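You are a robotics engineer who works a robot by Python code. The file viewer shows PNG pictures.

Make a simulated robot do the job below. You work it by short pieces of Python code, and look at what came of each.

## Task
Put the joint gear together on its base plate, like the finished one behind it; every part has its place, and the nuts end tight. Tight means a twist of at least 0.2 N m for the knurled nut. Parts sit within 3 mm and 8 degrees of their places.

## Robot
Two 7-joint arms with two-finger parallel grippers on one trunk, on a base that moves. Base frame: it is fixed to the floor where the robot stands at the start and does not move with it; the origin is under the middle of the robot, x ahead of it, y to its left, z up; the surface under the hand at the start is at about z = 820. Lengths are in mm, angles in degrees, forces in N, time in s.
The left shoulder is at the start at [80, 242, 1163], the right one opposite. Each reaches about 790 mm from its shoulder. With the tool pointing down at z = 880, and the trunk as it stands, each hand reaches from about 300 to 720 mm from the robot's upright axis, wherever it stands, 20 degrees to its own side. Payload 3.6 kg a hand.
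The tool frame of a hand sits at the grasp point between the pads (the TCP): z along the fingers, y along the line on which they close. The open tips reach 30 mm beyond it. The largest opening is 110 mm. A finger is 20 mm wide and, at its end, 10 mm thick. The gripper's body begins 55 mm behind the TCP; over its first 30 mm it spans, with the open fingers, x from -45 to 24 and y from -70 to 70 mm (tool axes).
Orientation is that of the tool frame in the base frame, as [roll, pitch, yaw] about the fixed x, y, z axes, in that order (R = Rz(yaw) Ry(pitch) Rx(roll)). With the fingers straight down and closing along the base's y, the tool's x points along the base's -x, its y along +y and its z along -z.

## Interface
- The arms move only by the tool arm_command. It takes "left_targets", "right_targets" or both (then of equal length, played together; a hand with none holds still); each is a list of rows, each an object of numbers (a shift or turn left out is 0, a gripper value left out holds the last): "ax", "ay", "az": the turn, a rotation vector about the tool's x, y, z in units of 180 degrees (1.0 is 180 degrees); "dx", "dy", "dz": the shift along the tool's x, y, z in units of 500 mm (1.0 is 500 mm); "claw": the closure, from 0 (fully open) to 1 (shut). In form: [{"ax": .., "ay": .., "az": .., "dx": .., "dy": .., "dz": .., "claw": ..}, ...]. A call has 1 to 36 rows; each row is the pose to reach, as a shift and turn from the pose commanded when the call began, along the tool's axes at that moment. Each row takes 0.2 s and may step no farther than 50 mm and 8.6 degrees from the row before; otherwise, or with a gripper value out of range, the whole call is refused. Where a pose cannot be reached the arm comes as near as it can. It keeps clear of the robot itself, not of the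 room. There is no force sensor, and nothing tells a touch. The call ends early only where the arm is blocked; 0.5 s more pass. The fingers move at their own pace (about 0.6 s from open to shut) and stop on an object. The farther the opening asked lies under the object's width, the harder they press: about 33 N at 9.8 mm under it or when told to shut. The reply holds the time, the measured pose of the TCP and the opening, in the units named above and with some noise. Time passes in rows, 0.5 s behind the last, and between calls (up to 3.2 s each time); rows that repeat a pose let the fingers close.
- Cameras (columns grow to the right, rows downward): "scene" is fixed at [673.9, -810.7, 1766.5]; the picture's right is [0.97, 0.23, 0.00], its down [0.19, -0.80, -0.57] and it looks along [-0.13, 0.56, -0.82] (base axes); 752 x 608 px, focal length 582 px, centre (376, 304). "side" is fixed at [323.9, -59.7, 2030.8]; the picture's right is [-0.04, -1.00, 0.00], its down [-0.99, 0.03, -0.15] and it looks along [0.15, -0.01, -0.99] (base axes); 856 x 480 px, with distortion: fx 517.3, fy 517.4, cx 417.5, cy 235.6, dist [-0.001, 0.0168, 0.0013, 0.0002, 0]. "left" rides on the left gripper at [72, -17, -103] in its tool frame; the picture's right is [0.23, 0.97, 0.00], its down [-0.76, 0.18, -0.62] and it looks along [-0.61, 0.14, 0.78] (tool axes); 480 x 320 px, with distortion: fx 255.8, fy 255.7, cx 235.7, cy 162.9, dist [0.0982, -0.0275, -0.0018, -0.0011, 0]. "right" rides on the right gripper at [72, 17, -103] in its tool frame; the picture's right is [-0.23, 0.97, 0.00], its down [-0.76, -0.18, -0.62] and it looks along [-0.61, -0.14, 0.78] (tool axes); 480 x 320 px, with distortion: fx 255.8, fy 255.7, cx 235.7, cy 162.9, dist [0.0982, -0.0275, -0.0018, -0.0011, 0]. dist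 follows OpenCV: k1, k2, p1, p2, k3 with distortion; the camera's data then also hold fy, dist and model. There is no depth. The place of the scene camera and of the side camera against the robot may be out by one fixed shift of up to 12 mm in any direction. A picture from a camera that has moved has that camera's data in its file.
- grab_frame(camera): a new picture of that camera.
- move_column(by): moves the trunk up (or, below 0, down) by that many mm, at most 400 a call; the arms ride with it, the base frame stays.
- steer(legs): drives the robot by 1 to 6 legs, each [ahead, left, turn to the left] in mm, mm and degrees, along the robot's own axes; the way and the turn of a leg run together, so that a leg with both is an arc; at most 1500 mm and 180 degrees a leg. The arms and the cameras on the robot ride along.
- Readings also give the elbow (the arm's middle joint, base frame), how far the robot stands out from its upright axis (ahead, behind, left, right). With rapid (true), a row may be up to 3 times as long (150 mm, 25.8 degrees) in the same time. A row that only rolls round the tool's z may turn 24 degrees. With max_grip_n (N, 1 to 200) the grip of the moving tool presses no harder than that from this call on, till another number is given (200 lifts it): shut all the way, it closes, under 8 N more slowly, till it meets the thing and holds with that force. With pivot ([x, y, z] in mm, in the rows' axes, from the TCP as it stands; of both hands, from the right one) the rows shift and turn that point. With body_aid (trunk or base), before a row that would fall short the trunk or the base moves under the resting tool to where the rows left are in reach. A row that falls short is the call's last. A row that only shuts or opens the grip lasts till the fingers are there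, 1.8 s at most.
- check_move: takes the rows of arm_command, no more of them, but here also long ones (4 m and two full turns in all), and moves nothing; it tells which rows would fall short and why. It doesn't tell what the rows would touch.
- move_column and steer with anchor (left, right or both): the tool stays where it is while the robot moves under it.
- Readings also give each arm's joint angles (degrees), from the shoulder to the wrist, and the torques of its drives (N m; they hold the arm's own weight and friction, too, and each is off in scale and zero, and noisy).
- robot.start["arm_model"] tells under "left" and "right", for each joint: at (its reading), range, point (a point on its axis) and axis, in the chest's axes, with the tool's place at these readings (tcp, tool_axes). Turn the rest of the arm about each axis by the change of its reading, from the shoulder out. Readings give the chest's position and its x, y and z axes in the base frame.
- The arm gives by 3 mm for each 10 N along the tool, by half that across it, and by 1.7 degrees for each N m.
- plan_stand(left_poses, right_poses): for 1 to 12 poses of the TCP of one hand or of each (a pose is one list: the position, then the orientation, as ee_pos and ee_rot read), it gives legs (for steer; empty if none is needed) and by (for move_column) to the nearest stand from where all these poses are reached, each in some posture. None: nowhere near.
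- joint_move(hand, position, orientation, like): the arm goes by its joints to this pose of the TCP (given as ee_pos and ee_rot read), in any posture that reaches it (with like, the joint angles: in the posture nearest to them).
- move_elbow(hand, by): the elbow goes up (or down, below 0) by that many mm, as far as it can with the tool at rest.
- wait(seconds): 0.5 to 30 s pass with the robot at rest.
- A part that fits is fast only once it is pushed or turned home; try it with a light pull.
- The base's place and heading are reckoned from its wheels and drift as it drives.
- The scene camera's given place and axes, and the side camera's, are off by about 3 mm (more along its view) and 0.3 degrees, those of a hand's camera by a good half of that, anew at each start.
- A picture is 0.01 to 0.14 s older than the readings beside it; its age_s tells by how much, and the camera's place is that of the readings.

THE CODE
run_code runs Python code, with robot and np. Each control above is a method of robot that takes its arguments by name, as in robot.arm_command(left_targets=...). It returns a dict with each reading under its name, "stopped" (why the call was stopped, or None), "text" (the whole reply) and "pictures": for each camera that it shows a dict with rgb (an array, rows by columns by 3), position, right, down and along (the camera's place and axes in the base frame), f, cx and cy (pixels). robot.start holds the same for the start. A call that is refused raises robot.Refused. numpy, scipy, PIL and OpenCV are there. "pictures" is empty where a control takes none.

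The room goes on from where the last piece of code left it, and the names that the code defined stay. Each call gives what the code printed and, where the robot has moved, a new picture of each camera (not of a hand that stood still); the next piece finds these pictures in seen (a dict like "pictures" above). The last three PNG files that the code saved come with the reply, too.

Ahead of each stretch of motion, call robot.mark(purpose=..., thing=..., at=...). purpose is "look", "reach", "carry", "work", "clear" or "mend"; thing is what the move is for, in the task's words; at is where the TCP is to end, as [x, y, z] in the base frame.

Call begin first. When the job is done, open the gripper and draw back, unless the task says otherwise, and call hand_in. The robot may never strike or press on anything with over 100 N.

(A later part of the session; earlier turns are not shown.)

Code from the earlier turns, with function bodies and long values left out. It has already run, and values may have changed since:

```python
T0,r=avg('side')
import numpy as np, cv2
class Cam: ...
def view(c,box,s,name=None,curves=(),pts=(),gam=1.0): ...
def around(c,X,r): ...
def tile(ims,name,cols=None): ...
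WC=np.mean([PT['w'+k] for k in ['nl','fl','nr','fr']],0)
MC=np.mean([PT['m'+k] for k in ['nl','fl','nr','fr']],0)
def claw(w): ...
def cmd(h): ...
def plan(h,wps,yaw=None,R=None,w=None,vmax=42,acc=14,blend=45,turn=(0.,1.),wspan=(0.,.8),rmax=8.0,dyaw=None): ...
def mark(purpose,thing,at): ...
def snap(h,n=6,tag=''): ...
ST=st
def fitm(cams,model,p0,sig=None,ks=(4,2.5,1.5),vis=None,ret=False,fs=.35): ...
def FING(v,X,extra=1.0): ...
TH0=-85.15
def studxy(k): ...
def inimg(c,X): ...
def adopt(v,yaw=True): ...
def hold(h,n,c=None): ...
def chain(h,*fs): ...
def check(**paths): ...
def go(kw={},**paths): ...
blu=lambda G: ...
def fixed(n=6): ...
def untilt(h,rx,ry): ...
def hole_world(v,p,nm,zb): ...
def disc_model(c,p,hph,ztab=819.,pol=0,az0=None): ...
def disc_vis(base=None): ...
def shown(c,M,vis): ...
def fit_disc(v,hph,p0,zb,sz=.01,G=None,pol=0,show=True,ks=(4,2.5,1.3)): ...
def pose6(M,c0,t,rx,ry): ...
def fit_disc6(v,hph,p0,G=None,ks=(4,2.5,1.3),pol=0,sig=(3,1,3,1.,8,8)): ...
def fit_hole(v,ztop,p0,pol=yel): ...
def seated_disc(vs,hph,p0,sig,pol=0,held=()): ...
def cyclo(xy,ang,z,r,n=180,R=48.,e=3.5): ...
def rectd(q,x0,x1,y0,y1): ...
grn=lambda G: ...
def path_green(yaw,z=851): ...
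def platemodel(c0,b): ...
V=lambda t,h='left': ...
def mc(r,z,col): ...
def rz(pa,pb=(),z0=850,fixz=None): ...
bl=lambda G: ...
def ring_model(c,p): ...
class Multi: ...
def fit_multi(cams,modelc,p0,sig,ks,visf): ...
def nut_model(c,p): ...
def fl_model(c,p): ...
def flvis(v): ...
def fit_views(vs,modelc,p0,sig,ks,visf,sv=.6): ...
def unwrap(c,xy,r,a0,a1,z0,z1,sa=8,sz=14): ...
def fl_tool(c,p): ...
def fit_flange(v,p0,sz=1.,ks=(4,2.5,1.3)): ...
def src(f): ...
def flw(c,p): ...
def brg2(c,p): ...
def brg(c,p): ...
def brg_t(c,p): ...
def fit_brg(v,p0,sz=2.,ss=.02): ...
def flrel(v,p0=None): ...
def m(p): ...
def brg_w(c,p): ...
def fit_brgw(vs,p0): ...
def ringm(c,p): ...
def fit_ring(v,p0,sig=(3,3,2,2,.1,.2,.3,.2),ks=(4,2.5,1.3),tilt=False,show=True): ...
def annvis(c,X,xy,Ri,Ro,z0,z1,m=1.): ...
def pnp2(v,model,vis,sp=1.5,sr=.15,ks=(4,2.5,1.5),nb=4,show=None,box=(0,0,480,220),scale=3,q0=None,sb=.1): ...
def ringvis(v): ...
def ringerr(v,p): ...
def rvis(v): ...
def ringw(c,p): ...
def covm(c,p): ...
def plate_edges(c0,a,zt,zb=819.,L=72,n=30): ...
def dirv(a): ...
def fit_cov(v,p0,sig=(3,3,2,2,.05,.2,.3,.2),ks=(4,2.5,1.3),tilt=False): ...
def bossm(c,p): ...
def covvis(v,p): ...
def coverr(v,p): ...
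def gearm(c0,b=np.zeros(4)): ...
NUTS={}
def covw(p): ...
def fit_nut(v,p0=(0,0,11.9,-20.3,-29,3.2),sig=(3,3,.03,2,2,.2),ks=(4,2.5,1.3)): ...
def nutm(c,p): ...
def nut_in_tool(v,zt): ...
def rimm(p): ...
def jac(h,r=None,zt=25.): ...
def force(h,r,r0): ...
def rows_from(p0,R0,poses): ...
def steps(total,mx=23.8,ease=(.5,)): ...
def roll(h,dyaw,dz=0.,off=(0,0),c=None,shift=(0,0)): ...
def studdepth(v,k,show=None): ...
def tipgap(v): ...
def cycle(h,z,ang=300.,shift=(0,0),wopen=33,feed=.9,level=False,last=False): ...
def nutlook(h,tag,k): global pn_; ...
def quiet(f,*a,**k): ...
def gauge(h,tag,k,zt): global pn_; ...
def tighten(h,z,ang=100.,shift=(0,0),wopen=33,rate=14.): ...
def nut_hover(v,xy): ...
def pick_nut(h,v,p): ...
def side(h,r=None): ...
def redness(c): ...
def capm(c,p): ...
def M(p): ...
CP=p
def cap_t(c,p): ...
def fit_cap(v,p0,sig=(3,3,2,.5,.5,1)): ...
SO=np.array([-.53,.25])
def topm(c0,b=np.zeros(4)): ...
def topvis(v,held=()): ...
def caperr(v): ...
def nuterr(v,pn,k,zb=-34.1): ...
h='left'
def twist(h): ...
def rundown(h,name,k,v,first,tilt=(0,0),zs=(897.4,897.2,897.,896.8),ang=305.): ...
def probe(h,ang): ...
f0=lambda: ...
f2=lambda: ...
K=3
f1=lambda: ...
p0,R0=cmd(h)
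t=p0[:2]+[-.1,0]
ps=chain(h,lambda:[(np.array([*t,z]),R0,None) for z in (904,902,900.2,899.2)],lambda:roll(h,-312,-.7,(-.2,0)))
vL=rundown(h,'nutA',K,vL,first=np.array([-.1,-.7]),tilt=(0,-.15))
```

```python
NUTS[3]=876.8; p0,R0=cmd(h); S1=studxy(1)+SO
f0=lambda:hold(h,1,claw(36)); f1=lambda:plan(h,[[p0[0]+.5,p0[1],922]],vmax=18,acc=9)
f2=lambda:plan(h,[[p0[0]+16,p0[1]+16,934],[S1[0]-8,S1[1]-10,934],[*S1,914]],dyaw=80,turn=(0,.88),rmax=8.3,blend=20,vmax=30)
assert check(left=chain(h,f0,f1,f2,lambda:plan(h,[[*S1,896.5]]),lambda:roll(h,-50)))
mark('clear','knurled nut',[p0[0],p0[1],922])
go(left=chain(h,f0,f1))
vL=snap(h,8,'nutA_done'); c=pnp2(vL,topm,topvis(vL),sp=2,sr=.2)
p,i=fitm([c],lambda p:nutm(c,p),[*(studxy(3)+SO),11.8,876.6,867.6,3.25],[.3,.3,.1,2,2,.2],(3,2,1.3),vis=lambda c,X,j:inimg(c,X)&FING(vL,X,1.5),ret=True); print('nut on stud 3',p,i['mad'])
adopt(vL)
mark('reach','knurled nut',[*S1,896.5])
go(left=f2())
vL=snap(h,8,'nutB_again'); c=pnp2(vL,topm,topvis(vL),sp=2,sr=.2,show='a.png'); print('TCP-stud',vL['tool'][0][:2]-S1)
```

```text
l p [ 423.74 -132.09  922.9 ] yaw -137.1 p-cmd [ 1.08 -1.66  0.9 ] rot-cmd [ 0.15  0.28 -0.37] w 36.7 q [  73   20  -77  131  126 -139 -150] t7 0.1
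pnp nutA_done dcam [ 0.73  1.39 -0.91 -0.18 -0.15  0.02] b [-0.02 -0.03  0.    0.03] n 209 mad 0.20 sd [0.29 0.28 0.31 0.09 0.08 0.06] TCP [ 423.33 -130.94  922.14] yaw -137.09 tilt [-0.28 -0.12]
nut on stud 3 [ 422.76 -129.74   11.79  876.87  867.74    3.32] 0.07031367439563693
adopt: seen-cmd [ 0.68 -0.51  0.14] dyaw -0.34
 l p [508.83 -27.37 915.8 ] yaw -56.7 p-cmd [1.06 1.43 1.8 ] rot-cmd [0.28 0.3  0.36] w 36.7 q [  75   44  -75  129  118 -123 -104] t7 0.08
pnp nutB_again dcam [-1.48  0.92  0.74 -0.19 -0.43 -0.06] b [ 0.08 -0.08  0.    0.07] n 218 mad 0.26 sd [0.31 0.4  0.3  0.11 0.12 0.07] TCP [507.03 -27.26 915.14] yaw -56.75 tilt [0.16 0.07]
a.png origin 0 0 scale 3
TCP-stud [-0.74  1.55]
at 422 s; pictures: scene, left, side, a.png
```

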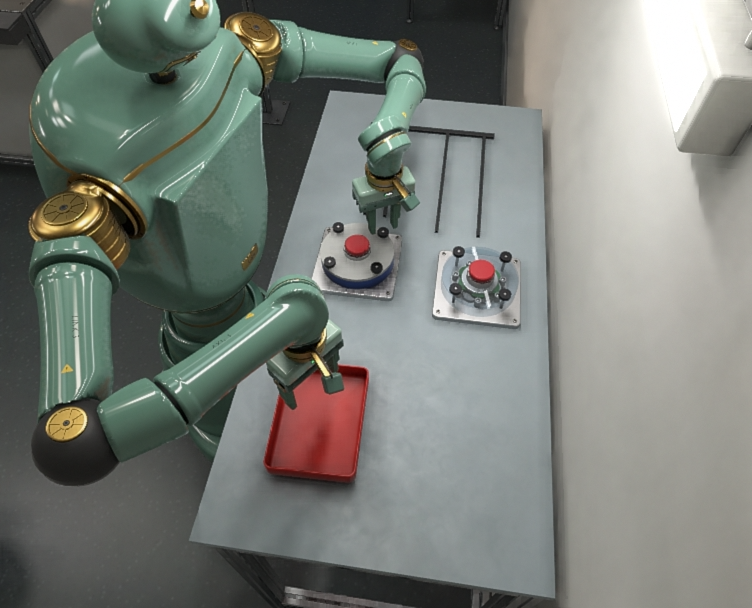

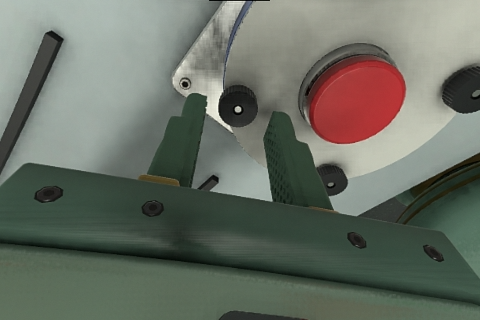

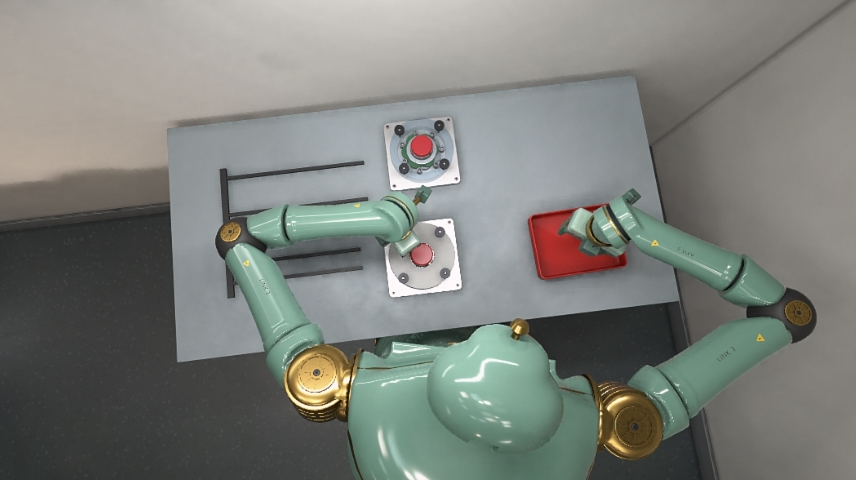

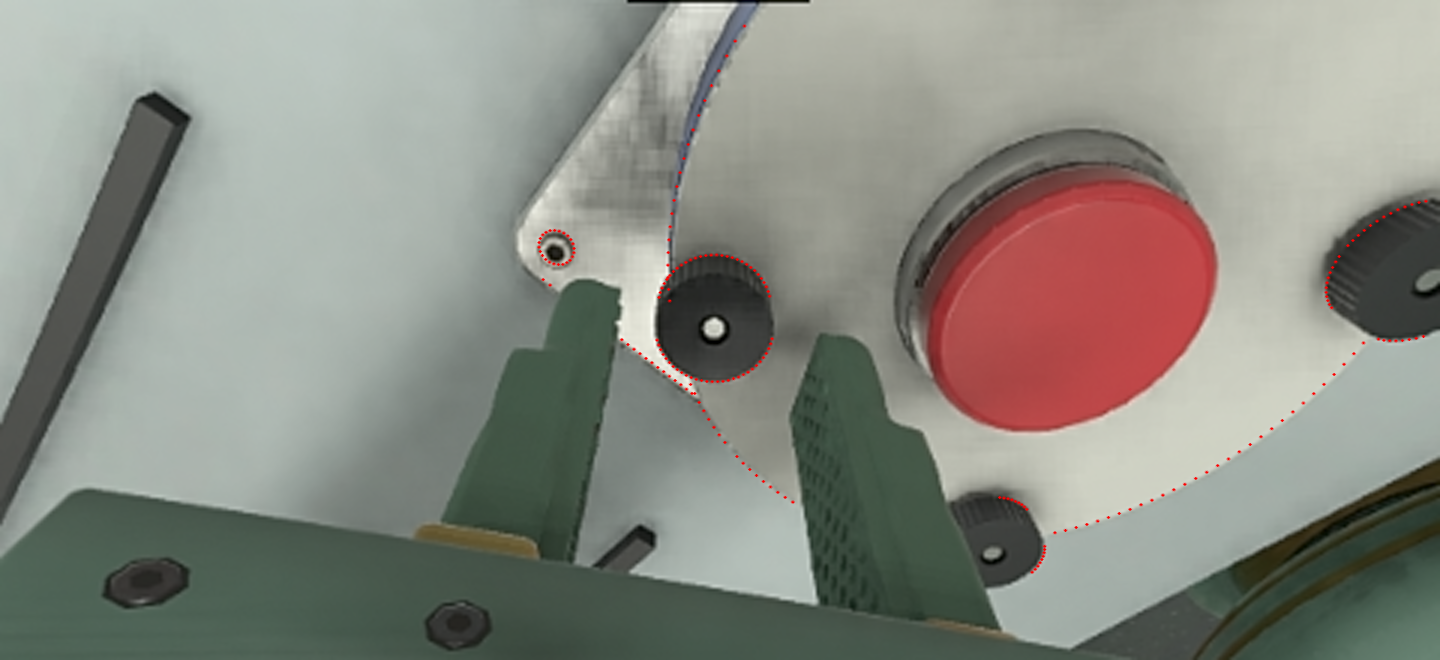

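```python
adopt(vL); p0,R0=cmd(h); t=p0[:2]+(S1-p0[:2])*.85
ps=chain(h,lambda:plan(h,[[*t,906],[*t,896.6]],w=33,vmax=9,acc=4,blend=4),lambda:hold(h,1),lambda:hold(h,2,claw(0)))
go(left=ps)
mark('work','knurled nut',[*t,896.6])
probe(h,27)
vL=gauge(h,'nutB_check',1,876.7)
```

```text
adopt: seen-cmd [-0.74  1.55  1.14] dyaw 0.34
 l p [507.73 -28.38 896.1 ] yaw -56.7 p-cmd [ 0.07  0.19 -0.5 ] rot-cmd [ 0.25 -0.2   0.03] w 22.4 q [  72   44  -76  128  113 -122 -106] t7 0.1
twist 0.28 w 22.4 yaw lag 0.0 q7 -131.8
nutB_check tip depth 1.3 nut in tool [ -0.23  -0.07 -19.03] top 876.8 TCP [508.08 -28.73 895.87] seen-cmd [ 0.42 -0.15 -0.73] torques [10.86, 0.5, 6.88, 2.31, -0.2, -0.46, -0.23] w 22.4
at 426 s; pictures: scene, left, side
```

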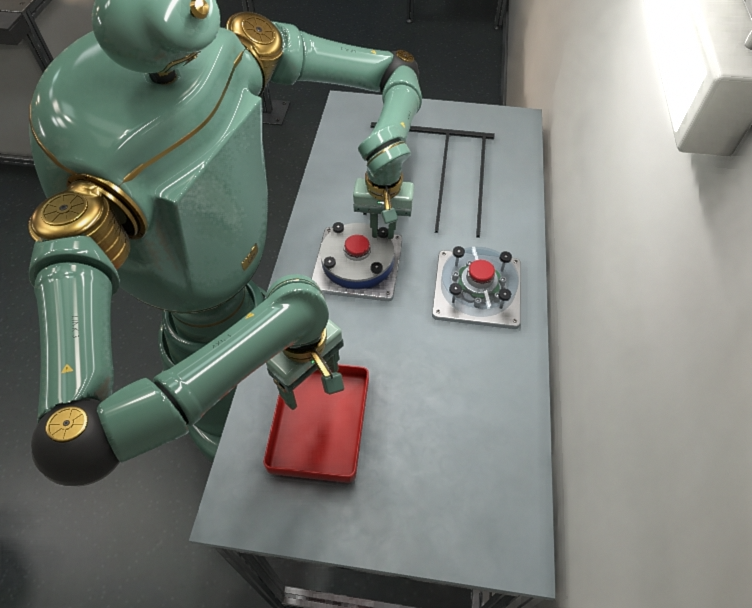

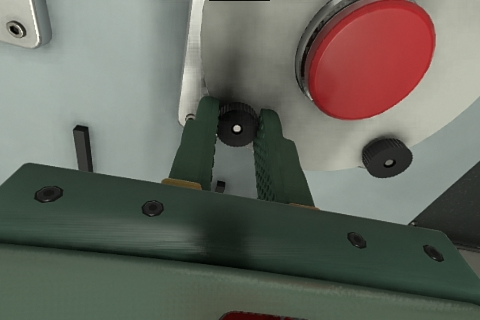

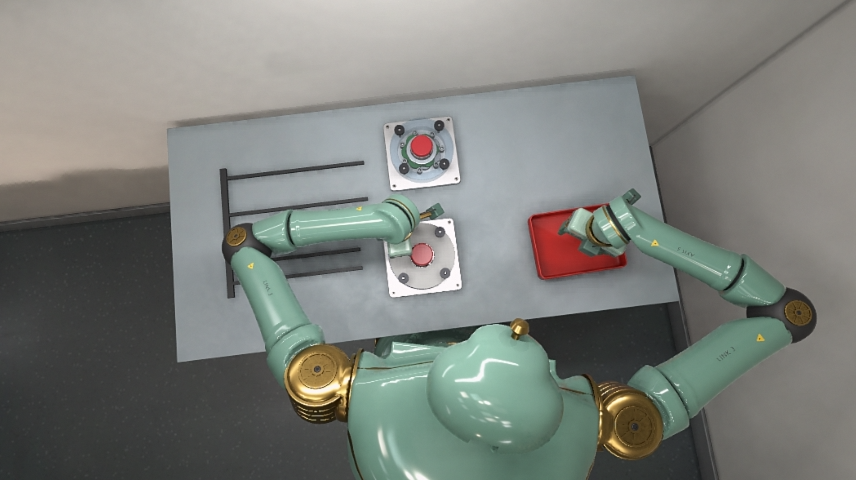

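```python
p0,R0=cmd(h); E_=np.array([530.,170,975])
mark('clear','knurled nut',E_)
go(left=chain(h,lambda:hold(h,1,claw(36)),lambda:plan(h,[[p0[0],p0[1],950],E_],dyaw=55,turn=(.2,1),w=100,wspan=(.25,.9),blend=25,vmax=34,acc=11)))
cs,ct=fixed(12); cams=[redness(c) for c in (cs,ct)]; own=np.repeat([0,1],2); p=CP
for nm,q0 in (('model cap',[717,-87.2,885.8]),('my cap',[465,-79,885.8])):
    q,i=fitm(cams,lambda q:sum([capm(c,[q[0],q[1],p[2],q[2],q[2]-(p[3]-p[4]),p[5]]) for c in cams],[]),q0,[3,3,4],(2.5,1.3),vis=lambda c,X,j:np.full(len(X),cams[own[j]] is c),ret=True); print(nm,q)
cams=[cs,ct]
for nm,C in (('model',MC),('mine',WC)):
    zs=[]
    for k in range(4):
        xy=C[:2]+66*dirv(TH0+45+90*k)
        q,i=fitm(cams,lambda q:sum([nutm(c,[q[0],q[1],11.8,q[2],q[2]-8.8,3.3])[:2] for c in cams],[]),[*xy,877],[3,3,4],(2,1.2),vis=lambda c,X,j:np.full(len(X),cams[own[j]] is c),ret=True); zs.append(q[2])
    print(nm,'nut tops',np.round(zs,1))
tile([view(cam,around(cam,[C[0],C[1],860],52),6) for cam in (cs,ct) for C in (WC,MC)],'a.png',2)
tile([view(Cam(T0),(150,60,700,380),1.5),view(ct,(150,60,700,380),1.5)],'b.png',1)
print(ST['left_gripper_width'],ST['right_gripper_width'])
```

```text
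l p [531.27 169.54 976.4 ] yaw -28.9 p-cmd [ 1.27 -0.46  1.4 ] rot-cmd [-0.04  0.14 -0.17] w 99.6 q [  78   82  -66  129  127 -115 -116] t7 0.12
model cap [716.75 -87.23 885.96]
my cap [465.37 -78.36 885.63]
model nut tops [877.1 876.7 876.8 876.7]
mine nut tops [875.8 876.7 877.  876.2]
99.6 80.0
at 429 s; pictures: scene, left, side, a.png, b.png
```

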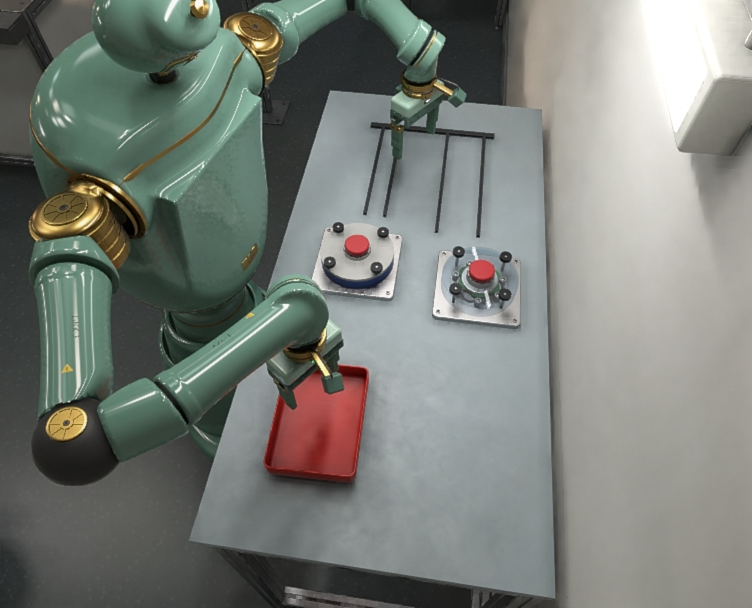

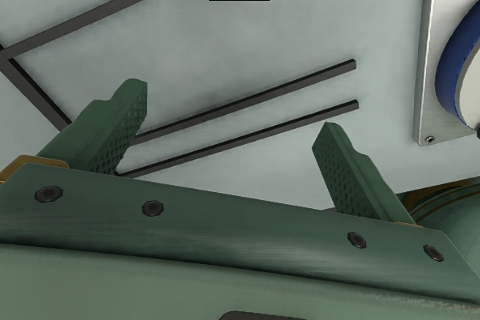

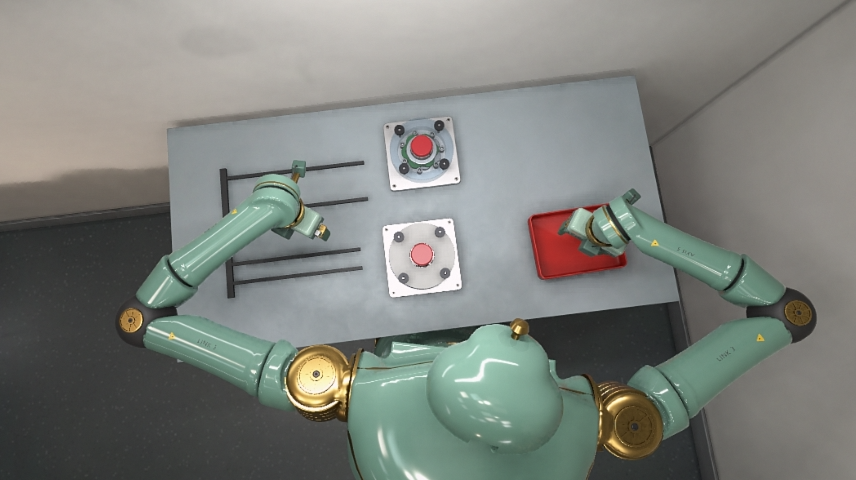

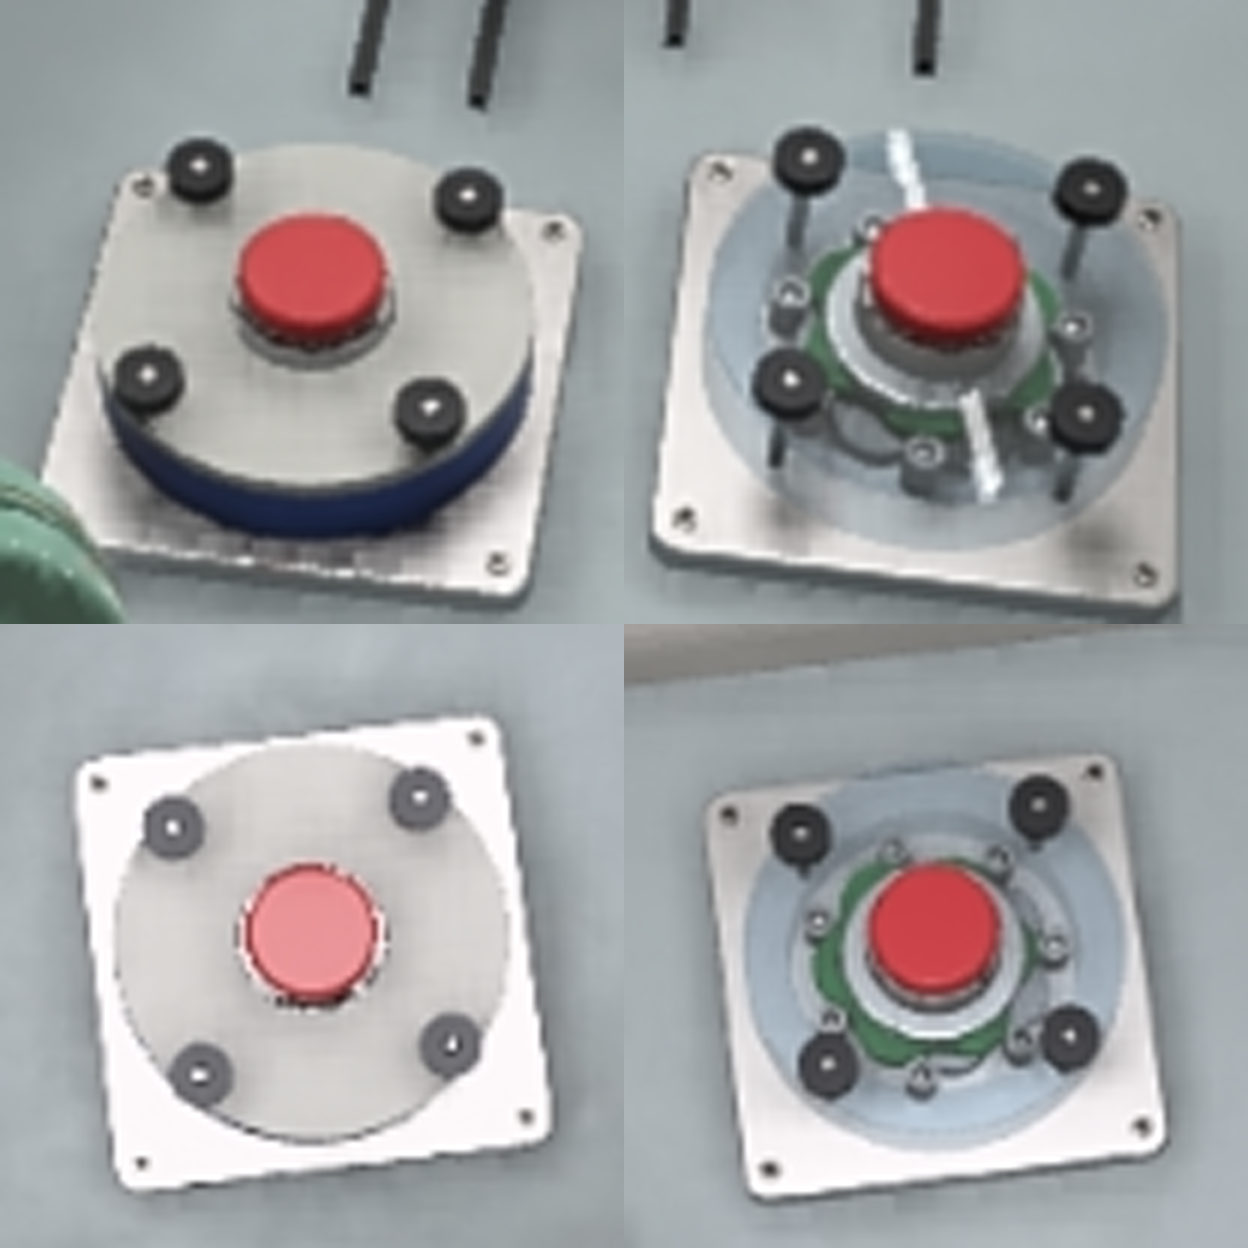

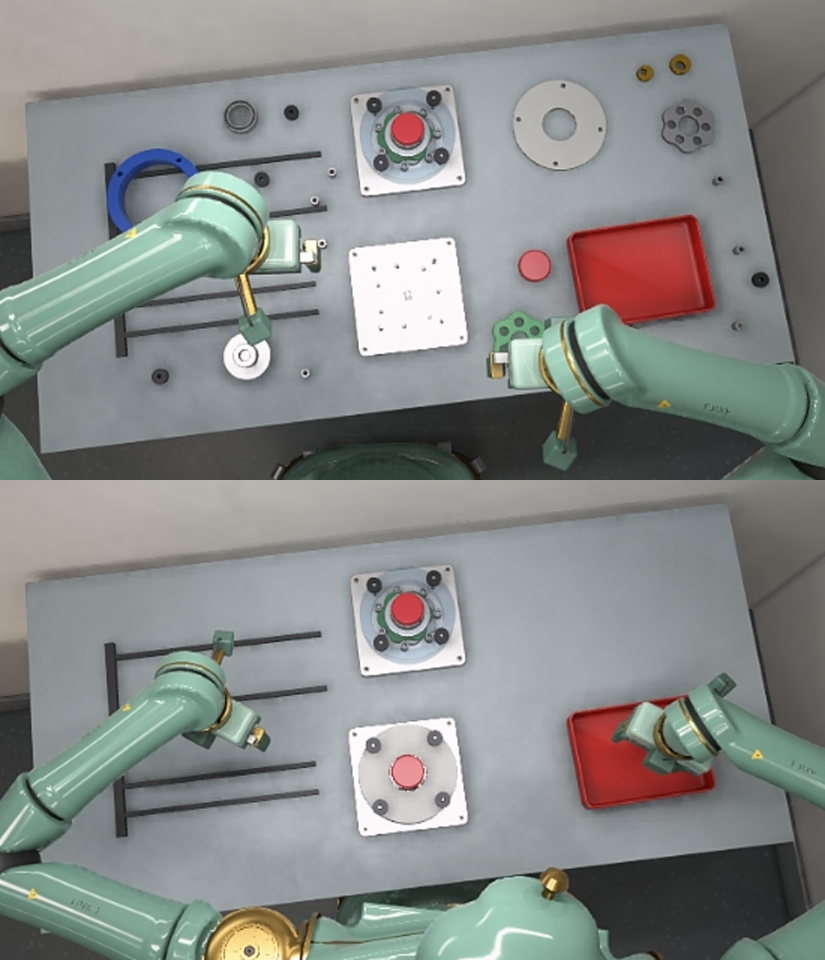

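Request:
hand_in()

```text
Handed in.
```

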